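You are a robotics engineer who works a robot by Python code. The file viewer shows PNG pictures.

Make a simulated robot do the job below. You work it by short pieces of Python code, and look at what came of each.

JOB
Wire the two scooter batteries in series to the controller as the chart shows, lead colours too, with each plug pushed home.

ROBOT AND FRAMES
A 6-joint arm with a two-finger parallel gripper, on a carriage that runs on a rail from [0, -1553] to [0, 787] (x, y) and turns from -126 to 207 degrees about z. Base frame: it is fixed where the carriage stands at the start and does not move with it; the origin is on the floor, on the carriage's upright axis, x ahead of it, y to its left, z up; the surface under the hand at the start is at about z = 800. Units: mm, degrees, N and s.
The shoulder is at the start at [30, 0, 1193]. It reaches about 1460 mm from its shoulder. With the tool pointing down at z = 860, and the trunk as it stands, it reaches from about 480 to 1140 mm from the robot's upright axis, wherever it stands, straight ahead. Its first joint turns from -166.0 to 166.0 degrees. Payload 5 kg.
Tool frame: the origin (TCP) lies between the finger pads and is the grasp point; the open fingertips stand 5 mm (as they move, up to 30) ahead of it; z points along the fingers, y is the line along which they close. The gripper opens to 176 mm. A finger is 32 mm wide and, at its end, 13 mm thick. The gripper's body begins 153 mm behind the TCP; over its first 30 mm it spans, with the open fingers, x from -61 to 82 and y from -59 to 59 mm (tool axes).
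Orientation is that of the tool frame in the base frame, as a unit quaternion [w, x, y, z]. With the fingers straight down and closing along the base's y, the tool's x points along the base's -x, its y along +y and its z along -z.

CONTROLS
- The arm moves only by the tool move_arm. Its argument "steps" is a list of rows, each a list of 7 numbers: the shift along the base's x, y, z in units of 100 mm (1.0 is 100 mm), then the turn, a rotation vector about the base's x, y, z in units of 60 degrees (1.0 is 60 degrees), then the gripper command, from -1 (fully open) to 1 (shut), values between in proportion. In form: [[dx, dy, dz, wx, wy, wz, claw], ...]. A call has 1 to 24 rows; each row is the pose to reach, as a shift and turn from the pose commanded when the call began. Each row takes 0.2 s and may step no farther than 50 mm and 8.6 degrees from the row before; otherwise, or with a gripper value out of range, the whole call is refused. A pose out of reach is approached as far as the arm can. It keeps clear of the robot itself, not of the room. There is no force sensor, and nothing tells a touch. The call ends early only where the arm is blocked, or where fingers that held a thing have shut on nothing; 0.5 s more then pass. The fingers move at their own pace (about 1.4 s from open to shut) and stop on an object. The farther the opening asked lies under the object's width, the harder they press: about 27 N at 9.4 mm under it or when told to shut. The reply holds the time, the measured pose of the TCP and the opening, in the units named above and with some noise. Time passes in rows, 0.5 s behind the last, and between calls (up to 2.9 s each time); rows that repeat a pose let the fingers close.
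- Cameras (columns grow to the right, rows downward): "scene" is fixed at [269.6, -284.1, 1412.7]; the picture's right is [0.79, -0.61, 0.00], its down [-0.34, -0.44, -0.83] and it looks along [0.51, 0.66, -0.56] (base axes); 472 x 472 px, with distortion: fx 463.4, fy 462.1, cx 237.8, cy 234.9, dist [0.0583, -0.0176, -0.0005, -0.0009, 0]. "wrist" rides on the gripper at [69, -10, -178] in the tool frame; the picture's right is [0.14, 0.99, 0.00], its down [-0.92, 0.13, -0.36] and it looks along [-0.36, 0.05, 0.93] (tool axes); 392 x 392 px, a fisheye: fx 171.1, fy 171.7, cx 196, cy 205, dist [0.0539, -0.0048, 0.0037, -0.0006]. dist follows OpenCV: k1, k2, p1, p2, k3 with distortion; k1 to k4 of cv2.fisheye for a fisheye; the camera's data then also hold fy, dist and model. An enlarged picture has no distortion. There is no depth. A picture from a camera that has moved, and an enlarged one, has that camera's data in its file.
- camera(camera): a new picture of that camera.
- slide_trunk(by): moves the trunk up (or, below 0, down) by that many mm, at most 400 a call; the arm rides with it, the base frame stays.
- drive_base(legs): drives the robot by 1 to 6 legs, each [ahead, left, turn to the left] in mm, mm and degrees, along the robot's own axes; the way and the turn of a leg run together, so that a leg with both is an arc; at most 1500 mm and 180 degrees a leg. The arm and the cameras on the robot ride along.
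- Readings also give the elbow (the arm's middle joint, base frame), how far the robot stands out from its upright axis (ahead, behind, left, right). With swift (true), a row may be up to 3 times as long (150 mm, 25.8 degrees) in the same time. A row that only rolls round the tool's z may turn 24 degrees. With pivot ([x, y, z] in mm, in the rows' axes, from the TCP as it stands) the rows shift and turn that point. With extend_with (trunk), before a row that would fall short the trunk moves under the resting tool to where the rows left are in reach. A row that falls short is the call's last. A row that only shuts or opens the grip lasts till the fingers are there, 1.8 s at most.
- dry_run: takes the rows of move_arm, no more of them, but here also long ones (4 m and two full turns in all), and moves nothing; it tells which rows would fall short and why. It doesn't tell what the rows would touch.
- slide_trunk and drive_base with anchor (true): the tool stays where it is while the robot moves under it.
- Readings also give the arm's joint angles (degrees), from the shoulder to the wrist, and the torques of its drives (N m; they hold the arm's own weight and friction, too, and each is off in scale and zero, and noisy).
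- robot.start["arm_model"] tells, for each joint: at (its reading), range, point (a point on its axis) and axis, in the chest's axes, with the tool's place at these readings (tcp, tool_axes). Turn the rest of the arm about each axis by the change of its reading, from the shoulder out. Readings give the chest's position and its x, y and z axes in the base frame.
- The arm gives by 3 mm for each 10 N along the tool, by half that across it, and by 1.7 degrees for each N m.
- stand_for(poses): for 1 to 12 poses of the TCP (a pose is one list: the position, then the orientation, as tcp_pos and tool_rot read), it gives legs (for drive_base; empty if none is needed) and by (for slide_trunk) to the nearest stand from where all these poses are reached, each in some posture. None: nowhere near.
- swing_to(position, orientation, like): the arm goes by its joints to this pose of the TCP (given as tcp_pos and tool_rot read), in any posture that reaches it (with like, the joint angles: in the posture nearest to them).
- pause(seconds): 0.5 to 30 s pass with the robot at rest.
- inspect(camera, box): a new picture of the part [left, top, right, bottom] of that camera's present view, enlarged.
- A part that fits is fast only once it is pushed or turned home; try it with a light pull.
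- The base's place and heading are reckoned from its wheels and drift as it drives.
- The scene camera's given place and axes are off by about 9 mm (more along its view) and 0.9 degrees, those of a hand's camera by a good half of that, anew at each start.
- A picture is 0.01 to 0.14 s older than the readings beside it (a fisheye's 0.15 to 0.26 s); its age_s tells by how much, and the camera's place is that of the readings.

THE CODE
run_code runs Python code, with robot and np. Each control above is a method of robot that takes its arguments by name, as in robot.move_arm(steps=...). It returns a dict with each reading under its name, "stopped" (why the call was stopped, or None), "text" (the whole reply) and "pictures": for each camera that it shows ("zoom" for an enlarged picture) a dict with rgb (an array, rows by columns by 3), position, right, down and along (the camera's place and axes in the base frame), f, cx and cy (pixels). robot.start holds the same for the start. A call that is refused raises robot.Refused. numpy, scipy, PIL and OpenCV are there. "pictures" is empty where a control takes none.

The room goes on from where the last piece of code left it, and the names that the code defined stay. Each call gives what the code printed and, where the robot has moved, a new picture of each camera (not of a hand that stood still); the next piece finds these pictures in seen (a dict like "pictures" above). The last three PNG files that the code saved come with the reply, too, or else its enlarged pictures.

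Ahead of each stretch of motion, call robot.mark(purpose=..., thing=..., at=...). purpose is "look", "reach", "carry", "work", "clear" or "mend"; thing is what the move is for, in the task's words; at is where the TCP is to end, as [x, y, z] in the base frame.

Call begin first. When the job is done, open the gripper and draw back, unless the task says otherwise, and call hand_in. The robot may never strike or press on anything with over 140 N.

Request:
begin()

```text
The code runs in /workdir/runs/start0.
t: 0.0
tcp_pos: [795.2, 38.9, 1144.7]
tool_rot: [0.0, 0.0, 1.0, 0.0]
width: 175.8
joint angles: [-2.9, 30.5, 0.0, 97.4, 0.0, 52.1, 2.9]
joint torques: [-0.67, -63.75, 3.65, -18.75, 0.04, -0.4, 0.67]
elbow: [398.3, 18.1, 1728.9]
trunk travel left (down, up): [-160.0, 190.0]
robot x, y, heading: [4.7, -0.6, 0.2]
stands out: [857.0, 247.0, 1017.0, 1783.0]
chest position: [-0.2, -0.6, 1193.5]
chest axes: [[1.0, 0.0, 0.0], [0.0, 1.0, 0.0], [0.0, 0.0, 1.0]]
at 0 s; pictures: scene, wrist
```

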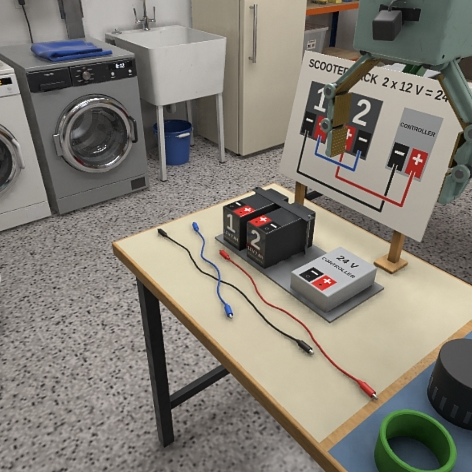

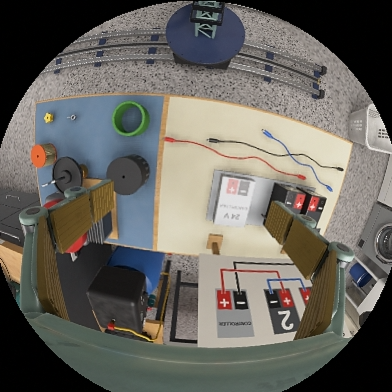

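```python
from PIL import Image
import cv2
print({k:v for k,v in robot.start.items() if k not in('pictures','text')})
for k,p in robot.start['pictures'].items(): print(k,{a:b for a,b in p.items() if a!='rgb'})
Z={}
def insp(cam,box,name):
    r=robot.inspect(camera=cam,box=box)
    p=r['pictures']['zoom']; Z[name]=p
    Image.fromarray(p['rgb']).save(name+'.png')
    return p
p=insp('scene',[275,50,465,240],'chart')
print({a:b for a,b in p.items() if a!='rgb'},p['rgb'].shape)
p=insp('scene',[210,170,390,350],'bat')
p=insp('scene',[145,190,385,430],'leads')
```

```text
{'stopped': None, 't': 0.0, 'tcp_pos': [795.2, 38.9, 1144.7], 'tool_rot': [0.0, 0.0, 1.0, 0.0], 'width': 175.8, 'joint angles': [-2.9, 30.5, 0.0, 97.4, 0.0, 52.1, 2.9], 'joint torques': [-0.67, -63.75, 3.65, -18.75, 0.04, -0.4, 0.67], 'elbow': [398.3, 18.1, 1728.9], 'trunk travel left (down, up)': [-160.0, 190.0], 'robot x, y, heading': [4.7, -0.6, 0.2], 'stands out': [857.0, 247.0, 1017.0, 1783.0], 'chest position': [-0.2, -0.6, 1193.5], 'chest axes': [[1.0, 0.0, 0.0], [0.0, 1.0, 0.0], [0.0, 0.0, 1.0]], 'arm_model': {'at': [-2.93, 30.46, 0.0, 97.43, 0.0, 52.11, 2.93], 'range': [[-164.0, 164.0], [-84.0, 118.0], [0.0, 0.0], [2.0, 147.0], [-164.0, 164.0], [-115.0, 115.0], [-172.0, 172.0]], 'point': [[30.0, 0.0, -178.0], [30.0, 0.0, 0.0], [128.7, 5.1, 168.0], [397.6, 18.8, 537.1], [543.9, 26.3, 480.2], [796.0, 39.2, 283.8], [796.0, 39.2, 213.8]], 'axis': [[0.0, 0.0, -1.0], [-0.0512, 0.9987, 0.0], [0.0, 0.0, 0.0], [-0.0512, 0.9987, 0.0], [0.7882, 0.0404, -0.6141], [-0.0512, 0.9987, 0.0], [0.0001, 0.0, -1.0]], 'slides': [False, False, False, False, False, False, False], 'tcp': [796.0, 39.2, -49.2], 'tool_axes': [[-1.0, -0.0001, -0.0001], [-0.0001, 1.0, 0.0], [0.0001, 0.0, -1.0]]}}
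scene {'position': array([ 269.6, -284.1, 1412.7]), 'right': array([ 0.7903, -0.6127,  0.    ]), 'down': array([-0.3415, -0.4405, -0.8303]), 'along': array([ 0.5087,  0.6562, -0.5573]), 'f': 463.4, 'cx': 237.8, 'cy': 234.9, 'fy': 462.1, 'dist': array([ 0.0583, -0.0176, -0.0005, -0.0009,  0.    ]), 'model': 'radial', 'age_s': 0.035}
wrist {'position': array([ 726.5,   30.1, 1321.2]), 'right': array([-0.1387,  0.9904,  0.    ]), 'down': array([0.9229, 0.1292, 0.3626]), 'along': array([ 0.3591,  0.0503, -0.9319]), 'f': 171.1, 'cx': 196.0, 'cy': 205.0, 'fy': 171.7, 'dist': array([ 0.0539, -0.0048,  0.0037, -0.0006]), 'model': 'fisheye', 'age_s': 0.23}
{'position': array([ 269.6, -284.1, 1412.7]), 'right': array([ 0.7903, -0.6127,  0.    ]), 'down': array([-0.3415, -0.4405, -0.8303]), 'along': array([ 0.5087,  0.6562, -0.5573]), 'f': 1158.7, 'cx': -91.1, 'cy': 459.1, 'age_s': 0.035} (472, 472, 3)
at 0 s; pictures: chart.png, bat.png, leads.png
```

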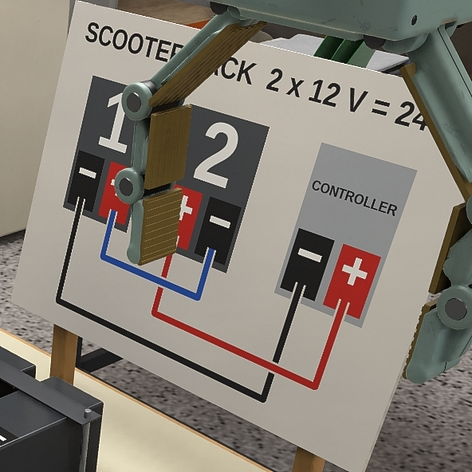

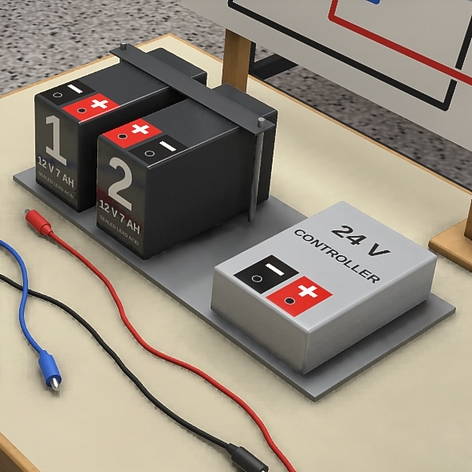

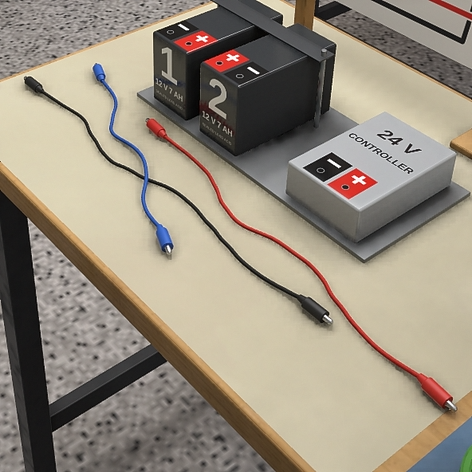

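```python
p=insp('scene',[212,180,292,260],'s_b')
p=insp('scene',[285,245,365,325],'s_c')
p=insp('wrist',[200,160,340,300],'w_b')
```

```text
at 0 s; pictures: s_b.png, s_c.png, w_b.png
```

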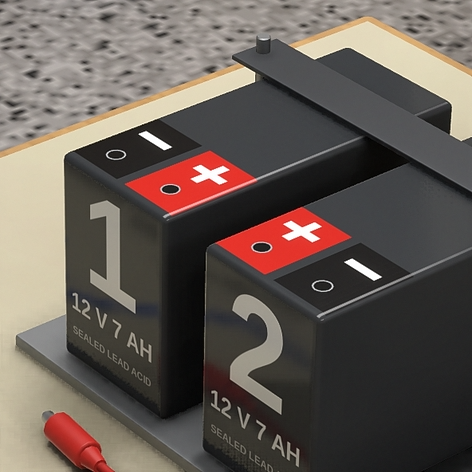

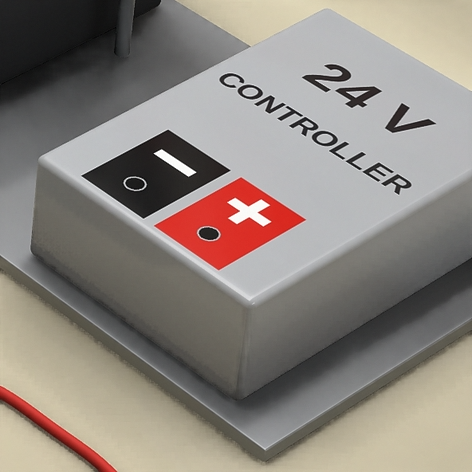

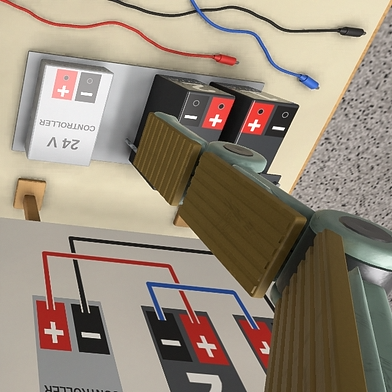

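```python
p=insp('scene',[150,200,230,280],'s_p1')
p=insp('scene',[195,275,275,355],'s_p2')
p=insp('scene',[295,325,385,415],'s_p3')
```

```text
at 0 s; pictures: s_p1.png, s_p2.png, s_p3.png
```

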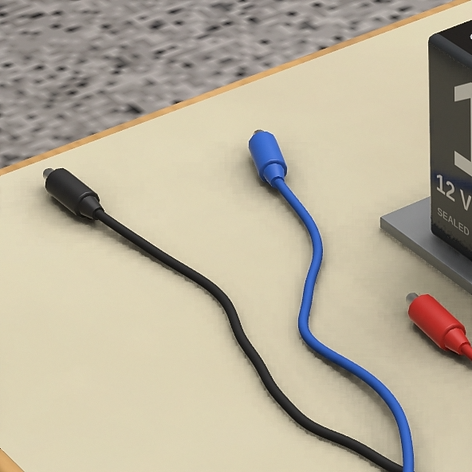

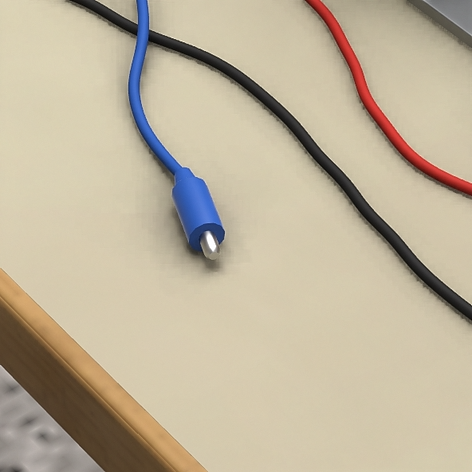

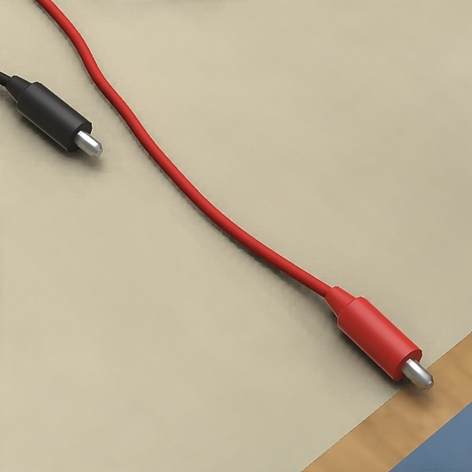

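```python
p=insp('wrist',[155,100,255,200],'w_p1')
p=insp('wrist',[250,115,350,215],'w_p2')
p=insp('wrist',[195,230,335,370],'w_chart')
```

```text
at 0 s; pictures: w_p1.png, w_p2.png, w_chart.png
```

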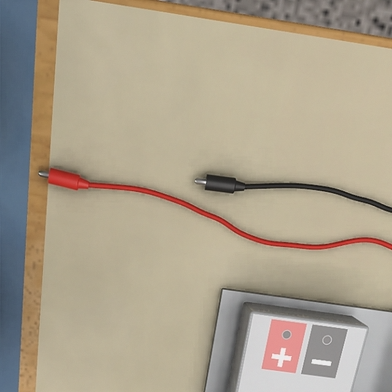

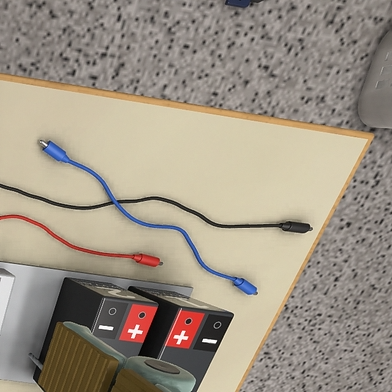

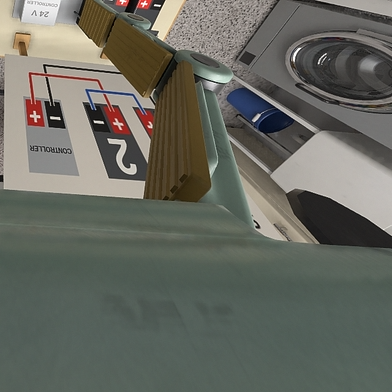

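```python
np.set_printoptions(precision=2,suppress=True,linewidth=160)
def ray(p,u,v):
    d=p['along']+p['right']*(u-p['cx'])/p['f']+p['down']*(v-p['cy'])/p.get('fy',p['f'])
    return np.array(p['position'],float),d/np.linalg.norm(d)
def onz(p,u,v,z):
    o,d=ray(p,u,v); return o+d*(z-o[2])/d[2]
def tri(*rs):
    A=np.zeros((3,3));b=np.zeros(3)
    for o,d in rs:
        M=np.eye(3)-np.outer(d,d);A+=M;b+=M@o
    x=np.linalg.solve(A,b)
    return x,[float(np.linalg.norm(np.cross(x-o,d))) for o,d in rs]
def proj(p,X):
    d=np.array(X,float)-p['position']
    return np.array([p['cx']+p['f']*(d@p['right'])/(d@p['along']),p['cy']+p.get('fy',p['f'])*(d@p['down'])/(d@p['along'])])
for n in Z: print(n,{a:b for a,b in Z[n].items() if a!='rgb'})
pairs={'1-':(('s_b',116,155),('w_p2',218,325)),'1+':(('s_b',170,189),('w_p2',189,320)),'2+':(('s_b',261,247),('w_p2',139,311)),'2-':(('s_b',323,286),('w_p2',112,308)),
'c-':(('s_c',135,184),('w_p1',327,340)),'c+':(('s_c',209,234),('w_p1',287,334)),
'redtipR':(('s_p3',431,385),('w_p1',38,173)),'blktipR':(('s_p3',100,152),('w_p1',194,180)),'blutipR':(('s_p2',213,257),('w_p2',40,142)),
'redtipL':(('s_p1',410,296),('w_p2',165,263)),'blktipL':(('s_p1',46,172),('w_p2',312,229)),'blutipL':(('s_p1',257,132),('w_p2',258,293))}
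for k,(a,b) in pairs.items():
    print(k,*tri(ray(Z[a[0]],*a[1:]),ray(Z[b[0]],*b[1:])))
print(robot.start['text'])
```

```text
chart {'position': array([ 269.6, -284.1, 1412.7]), 'right': array([ 0.79, -0.61,  0.  ]), 'down': array([-0.34, -0.44, -0.83]), 'along': array([ 0.51,  0.66, -0.56]), 'f': 1158.7, 'cx': -91.1, 'cy': 459.1, 'age_s': 0.035}
bat {'position': array([ 269.6, -284.1, 1412.7]), 'right': array([ 0.79, -0.61,  0.  ]), 'down': array([-0.34, -0.44, -0.83]), 'along': array([ 0.51,  0.66, -0.56]), 'f': 1215.2, 'cx': 73.8, 'cy': 170.4, 'age_s': 0.035}
leads {'position': array([ 269.6, -284.1, 1412.7]), 'right': array([ 0.79, -0.61,  0.  ]), 'down': array([-0.34, -0.44, -0.83]), 'along': array([ 0.51,  0.66, -0.56]), 'f': 915.8, 'cx': 182.6, 'cy': 88.7, 'age_s': 0.035}
s_b {'position': array([ 269.6, -284.1, 1412.7]), 'right': array([ 0.79, -0.61,  0.  ]), 'down': array([-0.34, -0.44, -0.83]), 'along': array([ 0.51,  0.66, -0.56]), 'f': 2728.2, 'cx': 152.4, 'cy': 323.8, 'age_s': 0.035}
s_c {'position': array([ 269.6, -284.1, 1412.7]), 'right': array([ 0.79, -0.61,  0.  ]), 'down': array([-0.34, -0.44, -0.83]), 'along': array([ 0.51,  0.66, -0.56]), 'f': 2733.6, 'cx': -276.8, 'cy': -59.9, 'age_s': 0.035}
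w_b {'position': array([ 726.5,   30.1, 1321.2]), 'right': array([-0.14,  0.99,  0.  ]), 'down': array([0.92, 0.13, 0.36]), 'along': array([ 0.36,  0.05, -0.93]), 'f': 334.4, 'cx': -8.0, 'cy': 120.8, 'age_s': 0.23}
s_p1 {'position': array([ 269.6, -284.1, 1412.7]), 'right': array([ 0.79, -0.61,  0.  ]), 'down': array([-0.34, -0.44, -0.83]), 'along': array([ 0.51,  0.66, -0.56]), 'f': 2728.2, 'cx': 516.8, 'cy': 205.8, 'age_s': 0.035}
s_p2 {'position': array([ 269.6, -284.1, 1412.7]), 'right': array([ 0.79, -0.61,  0.  ]), 'down': array([-0.34, -0.44, -0.83]), 'along': array([ 0.51,  0.66, -0.56]), 'f': 2736.4, 'cx': 252.2, 'cy': -237.1, 'age_s': 0.035}
s_p3 {'position': array([ 269.6, -284.1, 1412.7]), 'right': array([ 0.79, -0.61,  0.  ]), 'down': array([-0.34, -0.44, -0.83]), 'along': array([ 0.51,  0.66, -0.56]), 'f': 2445.6, 'cx': -299.7, 'cy': -473.5, 'age_s': 0.035}
w_p1 {'position': array([ 726.5,   30.1, 1321.2]), 'right': array([-0.14,  0.99,  0.  ]), 'down': array([0.92, 0.13, 0.36]), 'along': array([ 0.36,  0.05, -0.93]), 'f': 574.0, 'cx': 159.1, 'cy': 408.3, 'age_s': 0.23}
w_p2 {'position': array([ 726.5,   30.1, 1321.2]), 'right': array([-0.14,  0.99,  0.  ]), 'down': array([0.92, 0.13, 0.36]), 'along': array([ 0.36,  0.05, -0.93]), 'f': 394.5, 'cx': -128.4, 'cy': 332.2, 'age_s': 0.23}
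w_chart {'position': array([ 726.5,   30.1, 1321.2]), 'right': array([-0.14,  0.99,  0.  ]), 'down': array([0.92, 0.13, 0.36]), 'along': array([ 0.36,  0.05, -0.93]), 'f': 182.1, 'cx': 1.3, 'cy': 1.3, 'age_s': 0.23}
1- [834.92 473.24 862.94] [3.7449408971940374, 3.744940897194238]
1+ [833.05 434.68 865.05] [2.5927970325663026, 2.5927970325666156]
2+ [828.5  369.92 869.87] [0.6981140999188465, 0.6981140999190907]
2- [829.48 336.1  869.79] [0.3892526921816376, 0.38925269218145386]
c- [830.33 201.05 822.41] [5.624417276596313, 5.624417276596185]
c+ [828.65 164.13 825.75] [6.3528317558287695, 6.352831755828803]
redtipR [725.1  -62.98 804.07] [10.143806290079254, 10.143806290079079]
blktipR [714.31  64.83 796.44] [7.223603062827923, 7.223603062828123]
blutipR [655.24 230.41 787.83] [2.51777423341102, 2.517774233411022]
redtipL [779.19 446.81 774.02] [2.88211516237102, 2.8821151623711887]
blktipL [708.48 617.03 776.89] [5.575846256787798, 5.575846256787757]
blutipL [802.49 596.49 770.34] [5.110289883462428, 5.110289883462734]
t: 0.0
tcp_pos: [795.2, 38.9, 1144.7]
tool_rot: [0.0, 0.0, 1.0, 0.0]
width: 175.8
joint angles: [-2.9, 30.5, 0.0, 97.4, 0.0, 52.1, 2.9]
joint torques: [-0.67, -63.75, 3.65, -18.75, 0.04, -0.4, 0.67]
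elbow: [398.3, 18.1, 1728.9]
trunk travel left (down, up): [-160.0, 190.0]
robot x, y, heading: [4.7, -0.6, 0.2]
stands out: [857.0, 247.0, 1017.0, 1783.0]
chest position: [-0.2, -0.6, 1193.5]
chest axes: [[1.0, 0.0, 0.0], [0.0, 1.0, 0.0], [0.0, 0.0, 1.0]]
at 0 s; pictures: none, as the robot has not moved
```

```python
p=insp('wrist',[40,165,130,255],'w_fL')
p=insp('wrist',[255,190,345,280],'w_fR')
p=insp('scene',[300,60,400,160],'s_f1')
```

```text
at 0 s; pictures: w_fL.png, w_fR.png, s_f1.png
```

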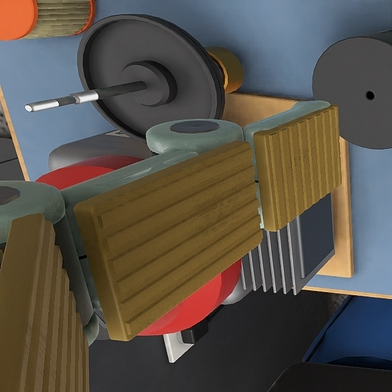

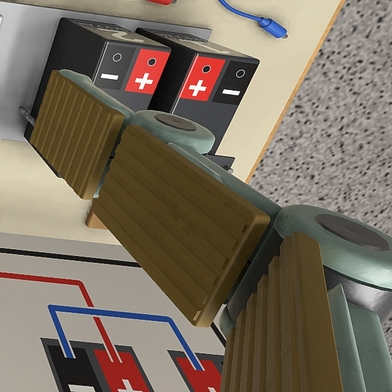

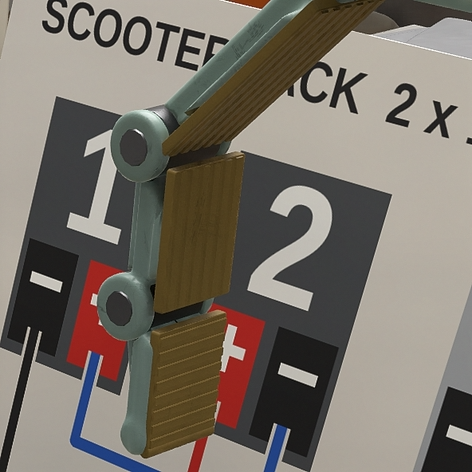

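```python
p=insp('scene',[262,0,472,210],'s_g')
p=insp('scene',[392,130,472,210],'s_f2')
p=insp('wrist',[72,170,124,222],'w_fL2')
```

```text
at 0 s; pictures: s_g.png, s_f2.png, w_fL2.png
```

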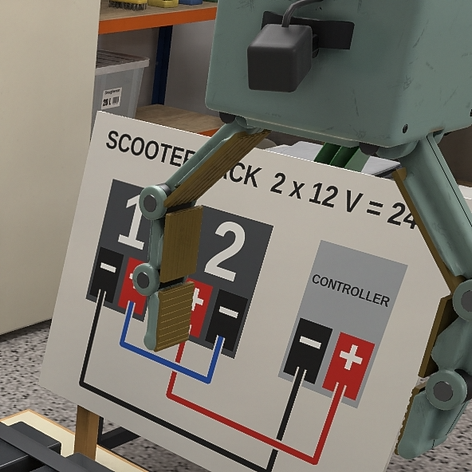

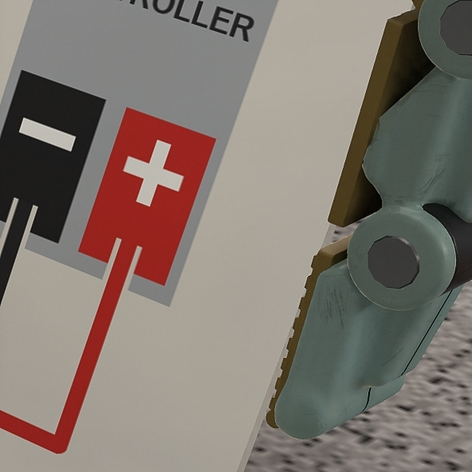

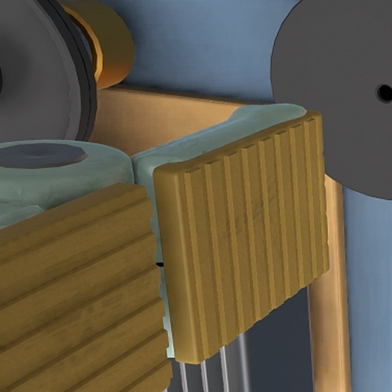

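```python
from scipy.spatial.transform import Rotation as Rot
def q2R(q): return Rot.from_quat([q[1],q[2],q[3],q[0]]).as_matrix()
def R2q(R):
    q=Rot.from_matrix(R).as_quat(); return [q[3],q[0],q[1],q[2]]
P0=np.array(robot.start['tcp_pos']);R0=q2R(robot.start['tool_rot'])
def toolray(p,u,v,P,R):
    o,d=ray(p,u,v); return R.T@(o-P),R.T@d
def ony(p,u,v,y,P=P0,R=R0):
    o,d=toolray(p,u,v,P,R); return o+d*(y-o[1])/d[1]
def onx(p,u,v,x,P=P0,R=R0):
    o,d=toolray(p,u,v,P,R); return o+d*(x-o[0])/d[0]
w=robot.start['pictures']['wrist']
print(R0.T@(w['position']-P0),R0.T@w['right'],R0.T@w['down'],R0.T@w['along'])
print('L',[ony(Z['w_fL2'],*uv,-88) for uv in [(322,113),(330,268),(180,170),(194,363)]])
print('L',[ony(Z['w_fL'],*uv,-88) for uv in [(337,107),(340,196),(269,136),(275,231),(254,143),(261,243),(92,205),(127,341)]])
print('R',[ony(Z['w_fR'],*uv,88) for uv in [(52,70),(28,141),(112,115),(82,197),(127,127),(93,213),(256,219),(197,326)]])
print('S',[ony(Z['s_f1'],*uv,88) for uv in [(148,458),(213,432),(154,334),(227,311),(162,314),(229,292),(174,168),(243,152)]])
print('S x',[onx(Z['s_f1'],*uv,16) for uv in [(148,458),(154,334),(121,438),(116,308),(97,305),(131,147),(111,143),(128,380)]])
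print(onx(Z['s_g'],272,62,90))
```

```text
[  68.7   -8.8 -176.5] [0.14 0.99 0.  ] [-0.92  0.13 -0.36] [-0.36  0.05  0.93]
L [array([ 21.07, -88.  , -14.48]), array([ -8.86, -88.  , -14.3 ]), array([ 22.14, -88.  , -54.44]), array([ -6.91, -88.  , -55.93])]
L [array([ 20.65, -88.  , -15.24]), array([-13.25, -88.  , -16.29]), array([ 21.3 , -88.  , -53.54]), array([ -7.23, -88.  , -55.34]), array([ 21.25, -88.  , -59.86]), array([ -7.57, -88.  , -61.82]), array([  23.27,  -88.  , -102.77]), array([  -6.28,  -88.  , -102.9 ])]
R [array([17.65, 88.  ,  1.33]), array([-15.63,  88.  ,   1.79]), array([ 18.03,  88.  , -42.24]), array([-12.66,  88.  , -43.34]), array([ 17.91,  88.  , -50.47]), array([-13.43,  88.  , -51.06]), array([ 19.23,  88.  , -95.89]), array([-11.11,  88.  , -96.28])]
S [array([35.26, 88.  , 15.42]), array([ 5.72, 88.  , 14.78]), array([ 39.32,  88.  , -25.45]), array([  6.99,  88.  , -25.05]), array([ 36.8 ,  88.  , -31.04]), array([  7.28,  88.  , -31.09]), array([ 39.18,  88.  , -74.72]), array([  9.63,  88.  , -73.77])]
S x [array([ 16.  , 104.15,  26.55]), array([ 16.  , 107.71, -13.82]), array([ 16.  , 116.24,  23.9 ]), array([ 16.  , 124.24, -17.29]), array([ 16.  , 132.24, -15.9 ]), array([ 16.  , 125.17, -67.56]), array([ 16.  , 133.3 , -66.84]), array([ 16.  , 116.05,   4.03])]
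[  90.     -4.56 -176.4 ]
at 0 s; pictures: none, as the robot has not moved
```

```python
def projraw(p,X):
    d=np.array(X,float)-p['position']; x,y,z=d@p['right'],d@p['down'],d@p['along']
    if p.get('model')=='fisheye':
        r=np.hypot(x,y); th=np.arctan2(r,z); k=p['dist']; td=th*(1+k[0]*th**2+k[1]*th**4+k[2]*th**6+k[3]*th**8)
        return np.array([p['cx']+p['f']*td*x/r,p['cy']+p['fy']*td*y/r])
    a,b=x/z,y/z;r2=a*a+b*b;k=p['dist'];s=1+k[0]*r2+k[1]*r2*r2
    return np.array([p['cx']+p['f']*(a*s+2*k[2]*a*b+k[3]*(r2+2*a*a)),p['cy']+p['fy']*(b*s+k[2]*(r2+2*b*b)+2*k[3]*a*b)])
def zoomuv(cam,uv,name,size=None,save=False):
    N=472 if cam=='scene' else 392
    size=size or (78 if cam=='scene' else 64)
    l=int(np.clip(round(uv[0]-size/2),0,N-size));t=int(np.clip(round(uv[1]-size/2),0,N-size))
    r=robot.inspect(camera=cam,box=[l,t,l+size,t+size]);p=r['pictures']['zoom'];p['cam']=cam;Z[name]=p
    if save: Image.fromarray(p['rgb']).save(name+'.png')
    return p
def tile(p,uv,half=40,sc=5,label='',marks=(),gain=1.0):
    u0,v0=int(round(uv[0]))-half,int(round(uv[1]))-half
    M=np.array([[1/sc,0,u0],[0,1/sc,v0]],float)
    im=cv2.warpAffine(p['rgb'],M,(2*half*sc,2*half*sc),flags=cv2.INTER_CUBIC|cv2.WARP_INVERSE_MAP)
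    if gain!=1: im=(255*(im/255.)**(1/gain)).astype(np.uint8)
    im=np.ascontiguousarray(im); st=10 if half<=45 else 20
    for u in range((u0//st+1)*st,u0+2*half,st):
        x=(u-u0)*sc;cv2.line(im,(x,0),(x,6),(0,255,0),1);cv2.line(im,(x,im.shape[0]-6),(x,im.shape[0]),(0,255,0),1);cv2.putText(im,str(u),(x-10,17),0,0.33,(0,160,0),1)
    for v in range((v0//st+1)*st,v0+2*half,st):
        y=(v-v0)*sc;cv2.line(im,(0,y),(6,y),(0,255,0),1);cv2.line(im,(im.shape[1]-6,y),(im.shape[1],y),(0,255,0),1);cv2.putText(im,str(v),(8,y+3),0,0.33,(0,160,0),1)
    for m in marks:
        m=np.atleast_2d(m); pts=((m-[u0,v0])*sc*16).round().astype(np.int32)
        if len(m)==1: cv2.circle(im,tuple(int(a) for a in pts[0]),32,(0,255,255),-1,cv2.LINE_AA,4)
        else: cv2.polylines(im,[pts],False,(0,255,255),1,cv2.LINE_AA,4)
    cv2.putText(im,label,(40,im.shape[0]-12),0,0.5,(255,0,255),1)
    return im
def sheet(ts,name,cols=3):
    h=max(t.shape[0] for t in ts);w=max(t.shape[1] for t in ts);rows=-(-len(ts)//cols)
    S=np.zeros((rows*h,cols*w,3),np.uint8)
    for i,t in enumerate(ts): S[i//cols*h:i//cols*h+t.shape[0],i%cols*w:i%cols*w+t.shape[1]]=t
    Image.fromarray(S).save(name+'.png')
r1=robot.camera(camera='wrist'); print(r1['text']); print(r1['pictures']['wrist']['position'])
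W0=robot.start['pictures']['wrist'];S0=robot.start['pictures']['scene']
ts=[];tw=[]
G={}
for k,(a,b) in pairs.items():
    o,d=ray(Z[a[0]],*a[1:]);X=o+d*900;p=zoomuv('scene',projraw(S0,X),'s0_'+k);G['s0_'+k]=proj(p,X)
    o,d=ray(Z[b[0]],*b[1:]);X=o+d*600;p=zoomuv('wrist',projraw(W0,X),'w0_'+k,size=48);G['w0_'+k]=proj(p,X)
ks=list(pairs)
sheet([tile(Z[c+k],G[c+k],25,5,c+k) for c in('s0_','w0_') for k in ks[:6]],'a',6)
sheet([tile(Z[c+k],G[c+k]+(np.array([-35,-35]) if k[-1]=='R' else np.array([25,25])),70,3,c+k) for c in('s0_',) for k in ks[6:]],'b',3)
sheet([tile(Z[c+k],G[c+k]+(np.array([45,5]) if k[-1]=='R' else np.array([-30,0])),70,3,c+k) for c in('w0_',) for k in ks[6:]],'c',3)
```

```text
taken
[ 726.5   30.1 1321.2]
at 0 s; pictures: a.png, b.png, c.png
```

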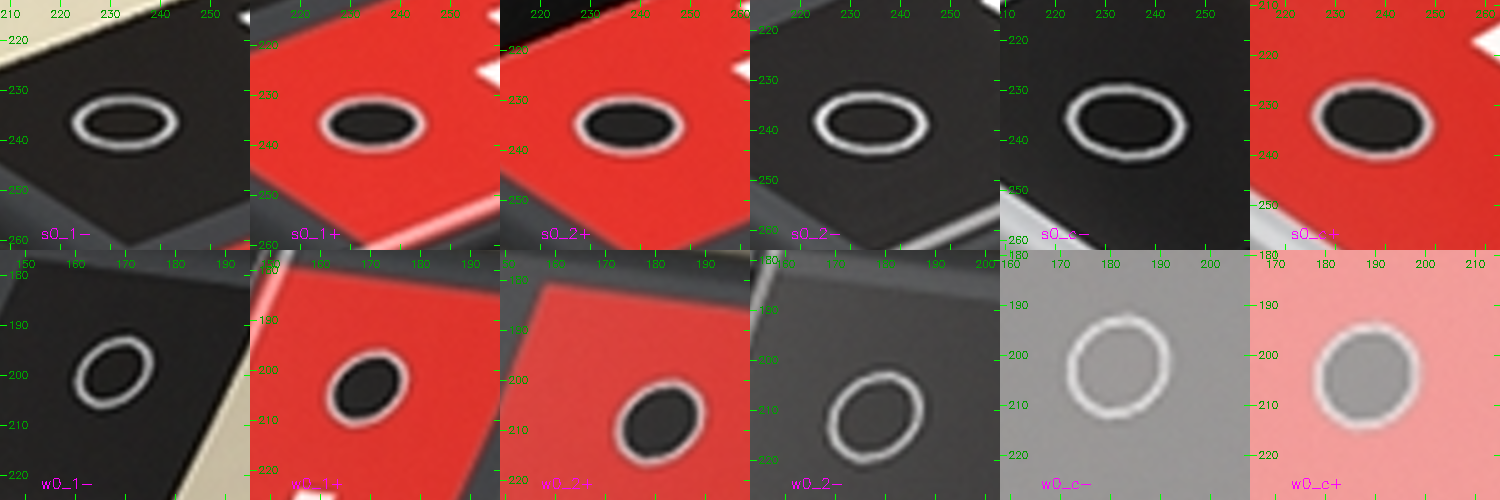

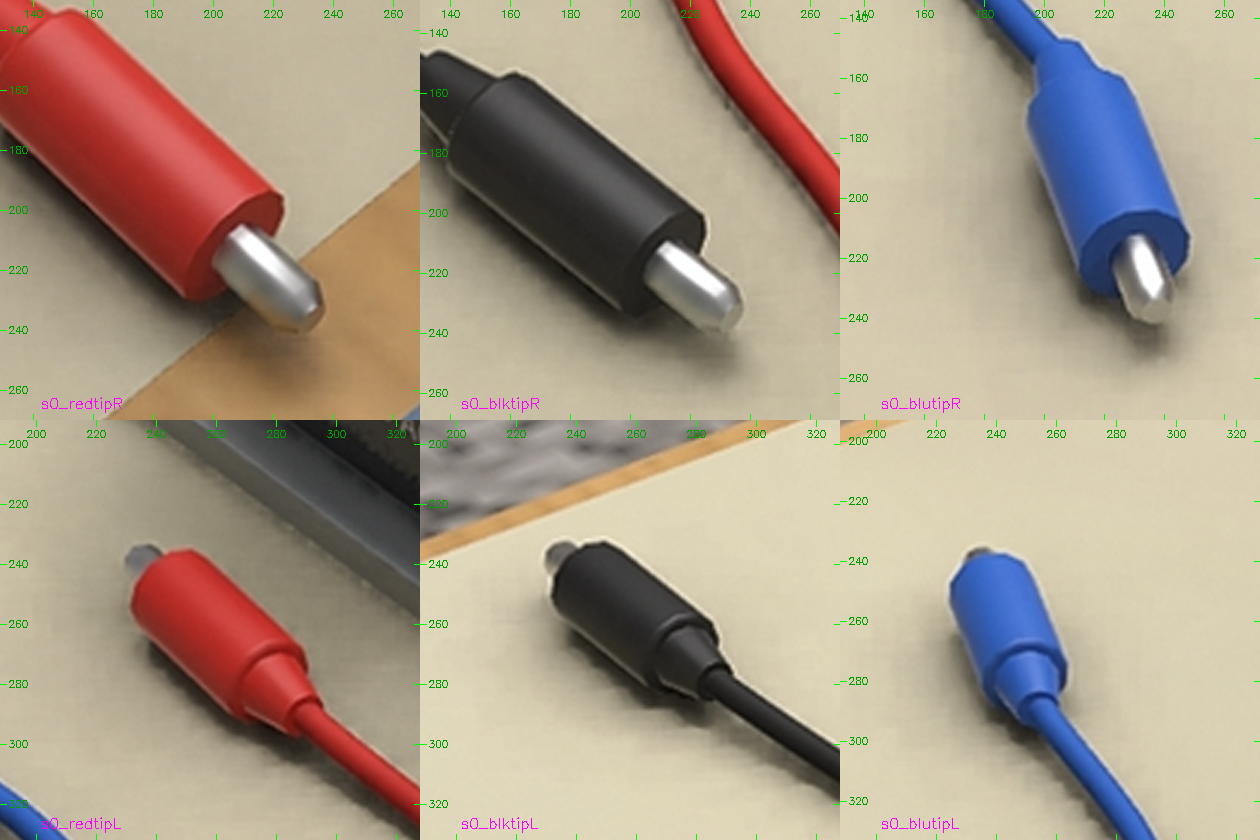

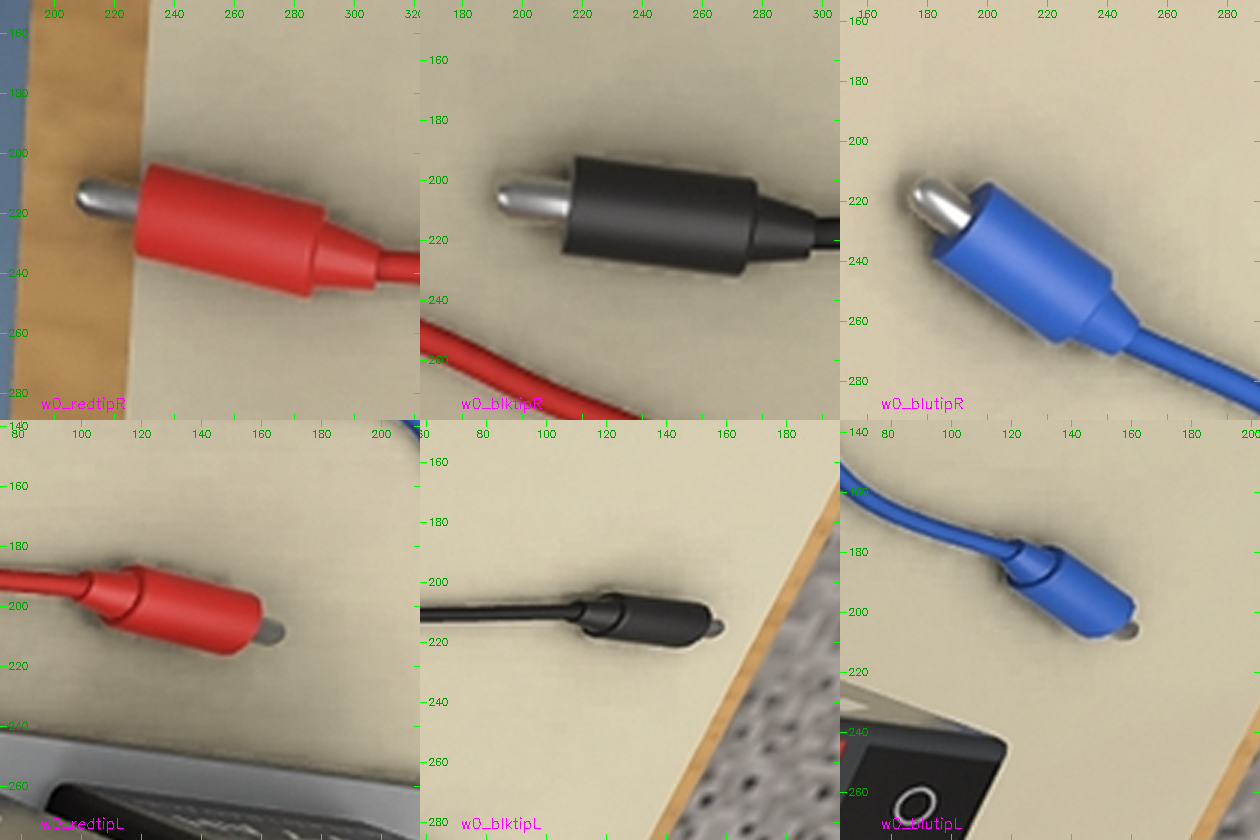

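```python
lst=[('scene',(325,125),'s0_kR1'),('scene',(328,91),'s0_kR2'),('scene',(458,175),'s0_kL1'),('scene',(338,143),'s0_padR'),
('wrist',(78,197),'w0_kL1'),('wrist',(33,212),'w0_kL2'),('wrist',(305,220),'w0_kR1'),('wrist',(344,250),'w0_kR2'),('wrist',(100,197),'w0_padL'),('wrist',(278,222),'w0_padR')]
ts=[]
for c,uv,n in lst:
    p=zoomuv(c,uv,n)
ts=[tile(Z[n],(196,196),196,1,n) for c,uv,n in lst]
def unraw(p,u,v):
    K=np.array([[p['f'],0,p['cx']],[0,p['fy'],p['cy']],[0,0,1]]);pt=np.array([[[u,v]]],float)
    a=(cv2.fisheye.undistortPoints(pt,K,np.array(p['dist'])) if p['model']=='fisheye' else cv2.undistortPoints(pt,K,np.array(p['dist'])))[0,0]
    return p['position']+300*(p['along']+a[0]*p['right']+a[1]*p['down'])
ts=[tile(Z[n],proj(Z[n],unraw(S0 if c=='scene' else W0,*uv)),70,3,n) for c,uv,n in lst if '_k' in n]
sheet(ts,'a',4)
ts=[tile(Z[n],proj(Z[n],unraw(S0 if c=='scene' else W0,*uv)),130,3,n,gain=1.3) for c,uv,n in lst if '_pad' in n]
sheet(ts[1:],'b',2);sheet(ts[:1],'c',1)
```

```text
at 0 s; pictures: a.png, b.png, c.png
```

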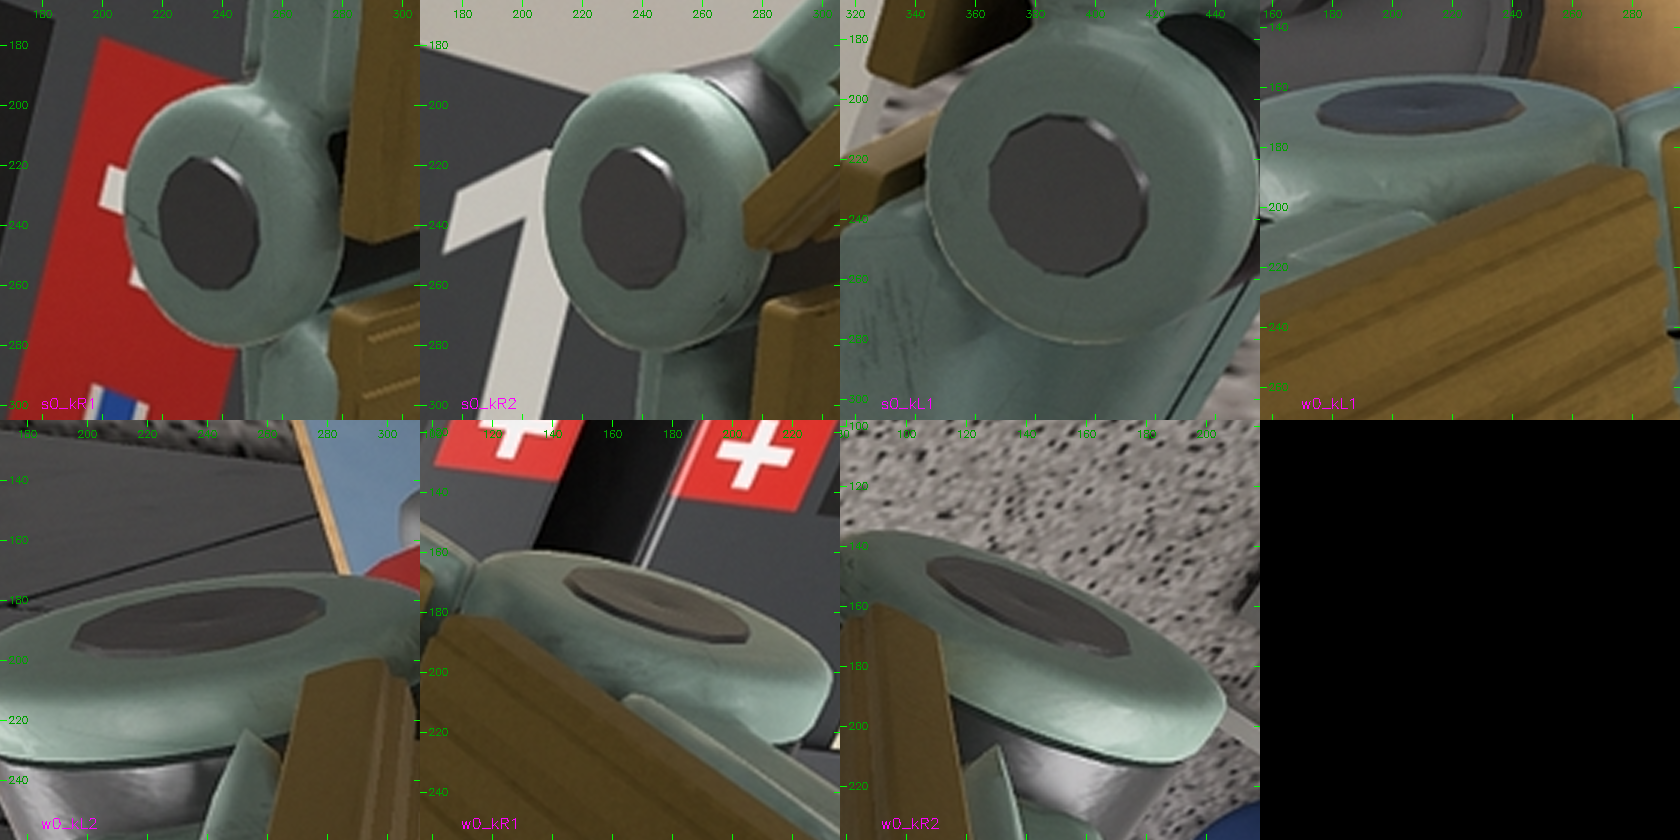

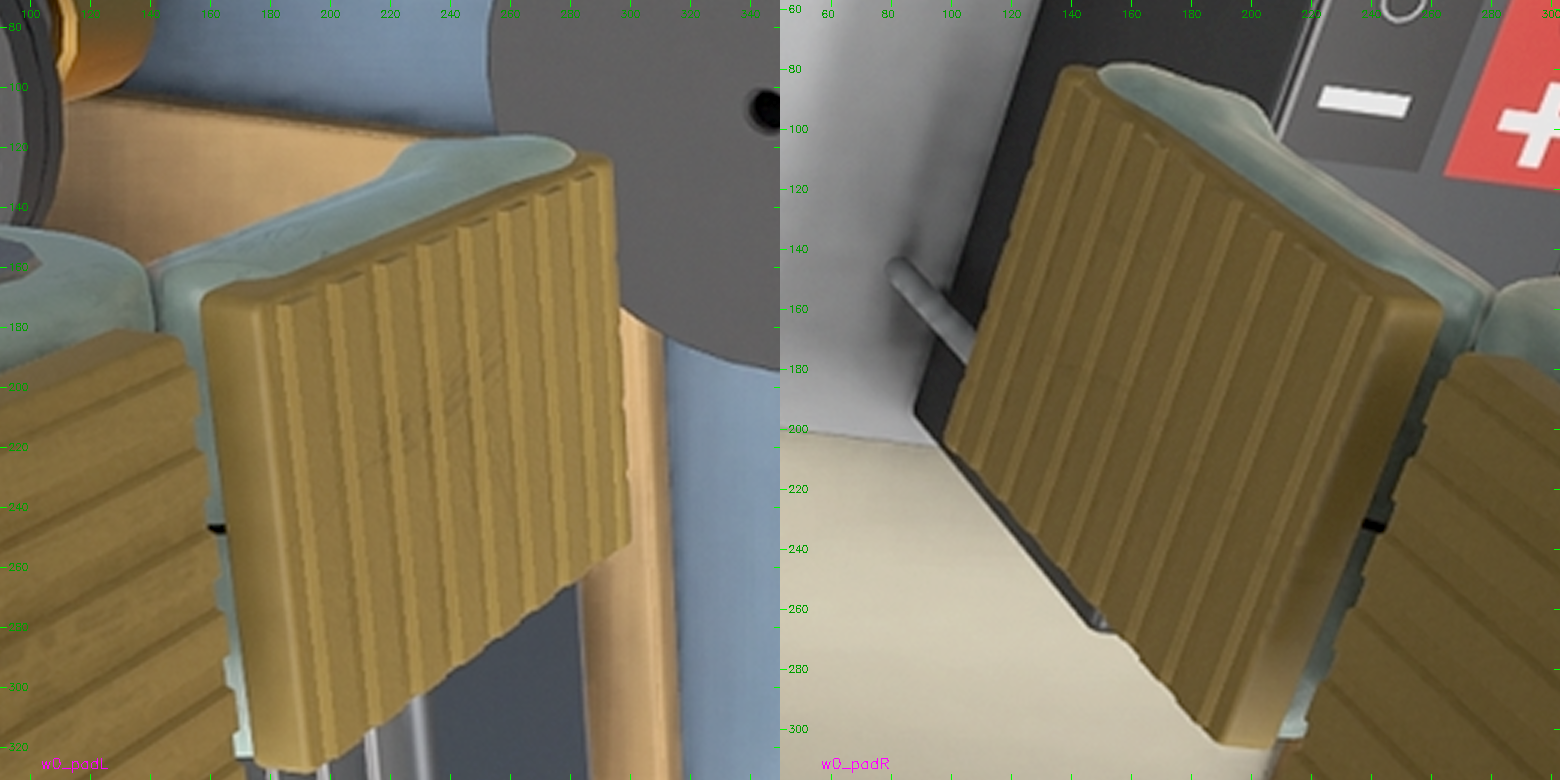

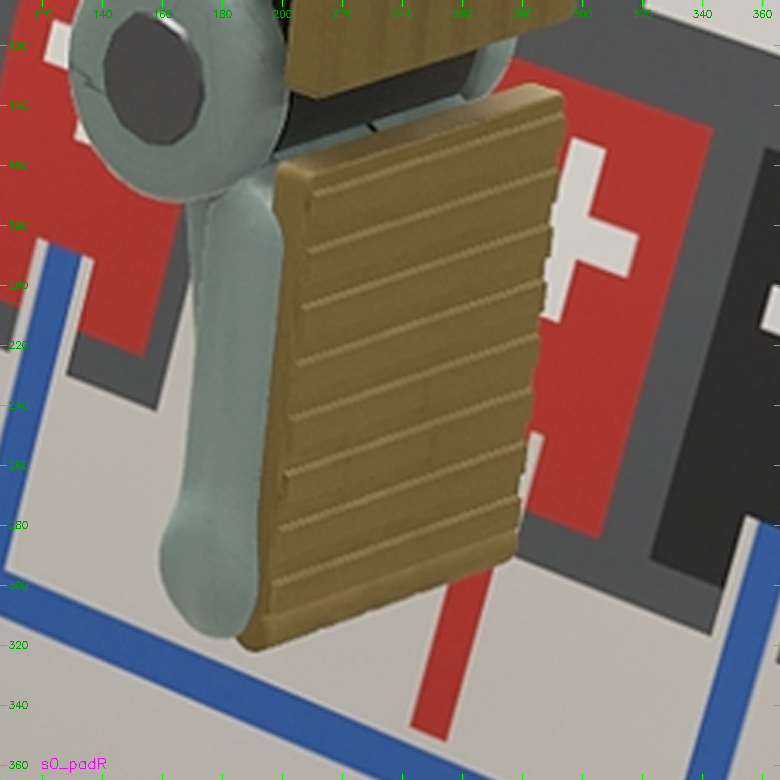

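```python
from scipy.optimize import least_squares, minimize
from scipy.ndimage import map_coordinates, gaussian_filter
for n in Z: Z[n]['cam']='wrist' if n.startswith('w') else 'scene'; Z[n]['view']=0
def ring(p,uv,z,search=30,r=3.75):
    g=p['rgb'][:,:,1].astype(float);X=onz(p,*uv,z);a=np.linspace(0,2*np.pi,48,endpoint=False)
    def off(r): return np.array([proj(p,X+r*np.array([np.cos(t),np.sin(t),0])) for t in a])-proj(p,X)
    o1=off(r)
    def sc(c,s=1):
        f=lambda k:map_coordinates(g,[(c[1]+k*s*o1[:,1]),(c[0]+k*s*o1[:,0])],order=1,mode='nearest')
        d=f(1)-np.maximum(f(.7),f(1.3)); return np.mean(np.sign(d)*np.sqrt(abs(d)))
    best=max(((sc((uv[0]+i,uv[1]+j)),uv[0]+i,uv[1]+j) for i in range(-search,search+1) for j in range(-search,search+1)))
    x0=np.array([best[1],best[2],1.])
    res=minimize(lambda x:-sc(x[:2],x[2]),x0,method='Nelder-Mead',options={'initial_simplex':np.vstack([x0,x0+np.diag([.7,.7,.05])])})
    return res.x[:2],res.x[2]*r,-res.fun
OBS=[] # (feature, picture, u, v, sigma px)
for k in ks[:6]:
    for c in('s0_','w0_'):
        uv,r,s=ring(Z[c+k],G[c+k],890 if k[0]!='c' else 840,8);print(c+k,uv,round(r,2),round(s,1));OBS.append((k,c+k,*uv,.5))
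for k,uv in {'redtipR':(229,232.7),'blktipR':(230,232),'blutipR':(236,234.7),'redtipL':(235.7,239.3),'blktipL':(235.3,237.7),'blutipL':(235,240.7)}.items(): OBS.append(('P'+k,'s0_'+k,*uv,1))
for k,uv in {'redtipR':(213.7,214.7),'blktipR':(198.3,206),'blutipR':(180,218),'redtipL':(163.7,208.7),'blktipL':(156.3,215),'blutipL':(159,205.7)}.items(): OBS.append(('P'+k,'w0_'+k,*uv,1))
for k,uv in {'redtipL':(289,290),'blktipL':(286.7,279.7),'blutipL':(255.3,289.3)}.items(): OBS.append(('Pc'+k,'s0_'+k,*uv,1))
for k,uv in {'redtipL':(101.7,194),'blktipL':(110.3,210.3),'blutipL':(120.7,180.3),'redtipR':(307.7,237.7),'blktipR':(296.7,217.7),'blutipR':(246,264)}.items(): OBS.append(('Pc'+k,'w0_'+k,*uv,1))
OBS+=[('tcorner','w_p2',375,133,1.5),('plate','s_c',265,450,1.5),('plate','w_p1',222,289,1),('ch+','s_f2',154,172,1.5),('ch+','w_b',52,331,1),('ch-','s_f2',47,134,1.5),('ch-','w_b',91,336,1)]
p=zoomuv('scene',(112,243),'s0_tc',save=True);p['view']=0
# finger features: name, picture, u,v, sign x, sign y
FO=[('k1','s0_kR1',235.3,239.7,1,1),('k2','s0_kR2',236.7,237.7,1,1),('k1','s0_kL1',390.7,232,1,-1),('k1','w0_kL1',210.3,166.3,1,-1),('k2','w0_kL2',238.7,186.7,1,-1),('k1','w0_kR1',174.3,177,1,1),('k2','w0_kR2',139.3,159,1,1),
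('r1','w0_padL',187,173,1,-1),('r1','w0_padL',202.3,323,-1,-1),('r8','w0_padL',283.7,132,1,-1),('r8','w0_padL',290,258,-1,-1),
('r1','w0_padR',237,155.7,1,1),('r1','w0_padR',183.3,300,-1,1),('r8','w0_padR',146.7,89.3,1,1),('r8','w0_padR',103.7,209.7,-1,1),
('r1','s0_padR',211.3,170.3,1,1),('r1','s0_padR',293.7,143.7,-1,1),('r8','s0_padR',197.7,300.3,1,1),('r8','s0_padR',279,271.3,-1,1),('tip','s0_padR',191.3,322,1,1),('tip','s0_padR',276.7,291.7,-1,1)]
def corr(p,c):
    A=np.array([p['right'],p['down'],p['along']]).T;B=A@Rot.from_rotvec(np.radians(c[3:6])).as_matrix()
    q=dict(p);q['position']=p['position']+A@c[:3];q['right'],q['down'],q['along']=B.T
    q['cx']=p['cx']-.5;q['cy']=p['cy']-.5
    return q
CAL={'scene':np.zeros(6),'wrist':np.zeros(6),'v':{}};PT={}
def C(p):
    if isinstance(p,str):p=Z[p]
    c=CAL[p['cam']]+(CAL['v'].get(p['view'],0) if p['cam']=='wrist' else 0);return corr(p,c)
def BA(verbose=True,sv=(.4,.04)):
    cnt={}
    for o in OBS: cnt.setdefault(o[0],[]).append(o)
    names=[n for n in cnt if len(cnt[n])>1 or n[0]=='P']
    views=sorted({Z[o[1]]['view'] for o in OBS if Z[o[1]]['cam']=='wrist'})
    for n in names:
        if n not in PT: PT[n]=tri(*[ray(C(o[1]),o[2],o[3]) for o in cnt[n]])[0] if len(cnt[n])>1 else onz(C(cnt[n][0][1]),*cnt[n][0][2:4],800)
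    x0=np.concatenate([CAL['scene'],CAL['wrist'],[18,102,-40,102,-90,15,-35,0],np.zeros(3),np.zeros(6*len(views))]+[PT[n] for n in names]);b=23+6*len(views)
    def f(x,lab=False):
        r=[];L=[];pts={n:x[b+3*i:b+3*i+3] for i,n in enumerate(names)};cache={}
        def cam(n):
            if n not in cache:
                p=Z[n];cache[n]=corr(p,x[:6] if p['cam']=='scene' else x[6:12]+x[23+6*views.index(p['view']):][:6])
            return cache[n]
        for n,pn,u,v,s in OBS:
            if n in pts: e=(proj(cam(pn),pts[n])-[u,v]);r+=list(e/s);L.append((n,pn,e))
        g=x[12:20];F={'k1':(g[0],g[1],g[2]),'k2':(g[0],g[3],g[4]),'r1':(g[5],88,g[6]),'r8':(g[5],88,g[7]),'tip':(15.5,90,5)}
        for n,pn,u,v,sx,sy in FO:
            e=proj(cam(pn),np.array([795.6,39.,1144.3])+x[20:23]+R0@(np.array(F[n])*[sx,sy,1]))-[u,v];r+=list(e/(1 if n[0]=='k' else 2));L.append((n,pn,e))
        r+=list(x[:6]/[6,6,10,.6,.6,.6])+list(x[6:12]/[3.5,3.5,6,.35,.35,.35])+list(x[20:23]/.4)+list(x[23:b]/np.tile([sv[0]]*3+[sv[1]]*3,len(views)))
        for grp,s in((['1-','1+','2+','2-'],.1),(['c-','c+'],.1),([n for n in names if n[0]=='P'],.4)):
            z=np.array([pts[n][2] for n in grp]);r+=list((z-z.mean())/s)
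        return L if lab else np.array(r)
    s=least_squares(f,x0,loss='soft_l1',f_scale=2,x_scale='jac');x=s.x;sd=np.sqrt(np.diag(np.linalg.pinv(s.jac.T@s.jac)))
    CAL['scene'],CAL['wrist']=x[:6],x[6:12];CAL['v']={v:x[23+6*i:29+6*i] for i,v in enumerate(views)};CAL['g']=x[12:20]
    for i,n in enumerate(names):PT[n]=x[b+3*i:b+3*i+3]
    print('cost',round(s.cost,1),'scene',x[:6],sd[:6],'\nwrist',x[6:12],sd[6:12],'\nfinger',x[12:23],CAL['v'])
    if verbose:
        for i,n in enumerate(names):print(n,PT[n],sd[b+3*i:b+3*i+3])
    print([(n,pn,e) for n,pn,e in f(x,True) if np.abs(e).max()>2])
BA()
```

```text
s0_1- [232.93 236.44] 3.4 11.1
w0_1- [167.75 199.35] 3.74 10.7
s0_1+ [234.41 235.67] 3.5 9.7
w0_1+ [169.4  203.58] 3.78 9.6
s0_2+ [237.82 235.04] 3.5 10.0
w0_2+ [168.08 202.85] 3.84 0.6
s0_2- [234.08 238.5 ] 3.45 12.1
w0_2- [178.14 211.29] 3.71 9.9
s0_c- [234.26 236.4 ] 3.45 11.8
w0_c- [181.6  202.28] 3.71 7.5
s0_c+ [237.39 232.98] 3.46 10.3
w0_c+ [188.39 204.3 ] 3.71 6.8
cost 69.2 scene [  0.99  -3.82 -19.17   0.68   0.73   0.27] [1.85 2.07 2.31 0.14 0.15 0.15] 
wrist [ 3.28  1.34 11.72  0.36  0.03  0.38] [0.7  0.81 0.78 0.2  0.12 0.06] 
finger [ 17.1  105.44 -40.55 106.53 -90.43  15.2  -35.51  -1.02  -0.02  -0.03   0.  ] {0: array([0.04, 0.02, 0.04, 0.  , 0.  , 0.  ])}
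1- [827.72 434.83 900.71] [1.19 1.77 1.32]
1+ [827.7  401.09 900.7 ] [1.18 1.63 1.32]
2+ [825.63 344.54 900.74] [1.15 1.43 1.32]
2- [827.62 313.61 900.7 ] [1.15 1.28 1.32]
c- [827.51 187.32 850.58] [1.24 0.89 1.48]
c+ [827.54 153.62 850.56] [1.23 0.8  1.48]
PredtipR [732.09 -60.79 806.27] [1.37 0.73 1.62]
PblktipR [720.95  65.8  806.31] [1.35 0.67 1.63]
PblutipR [662.8  225.14 806.35] [1.36 1.05 1.64]
PredtipL [779.75 417.66 806.47] [1.51 1.79 1.66]
PblktipL [713.97 586.43 806.53] [1.51 2.54 1.66]
PblutipL [801.18 557.3  806.48] [1.63 2.4  1.66]
PcredtipL [776.09 379.21 806.34] [1.49 1.63 1.66]
PcblktipL [714.64 546.9  806.36] [1.48 2.35 1.66]
PcblutipL [786.86 521.17 806.37] [1.58 2.24 1.66]
PcredtipR [735.77 -22.   806.39] [1.37 0.79 1.67]
PcblktipR [720.01 104.75 806.39] [1.37 0.78 1.67]
PcblutipR [677.36 260.69 806.39] [1.45 1.21 1.67]
plate [805.07 101.66 805.2 ] [1.61 1.04 2.06]
ch+ [1066.2   146.68 1050.78] [3.46 1.8  2.21]
ch- [1074.17  193.43 1046.46] [3.89 2.27 2.43]
[('2+', 's0_2+', array([0.73, 4.66])), ('2+', 'w0_2+', array([8.25, 0.23])), ('r1', 'w0_padR', array([-2.64,  0.16])), ('r1', 'w0_padR', array([-3.16, -0.81])), ('r8', 'w0_padR', array([2.99, 1.93])), ('r1', 's0_padR', array([ 2.25, -1.18])), ('r1', 's0_padR', array([ 2.28, -1.92])), ('tip', 's0_padR', array([-3.41, -0.34])), ('tip', 's0_padR', array([-6.93, -0.43]))]
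at 0 s; pictures: s0_tc.png
```

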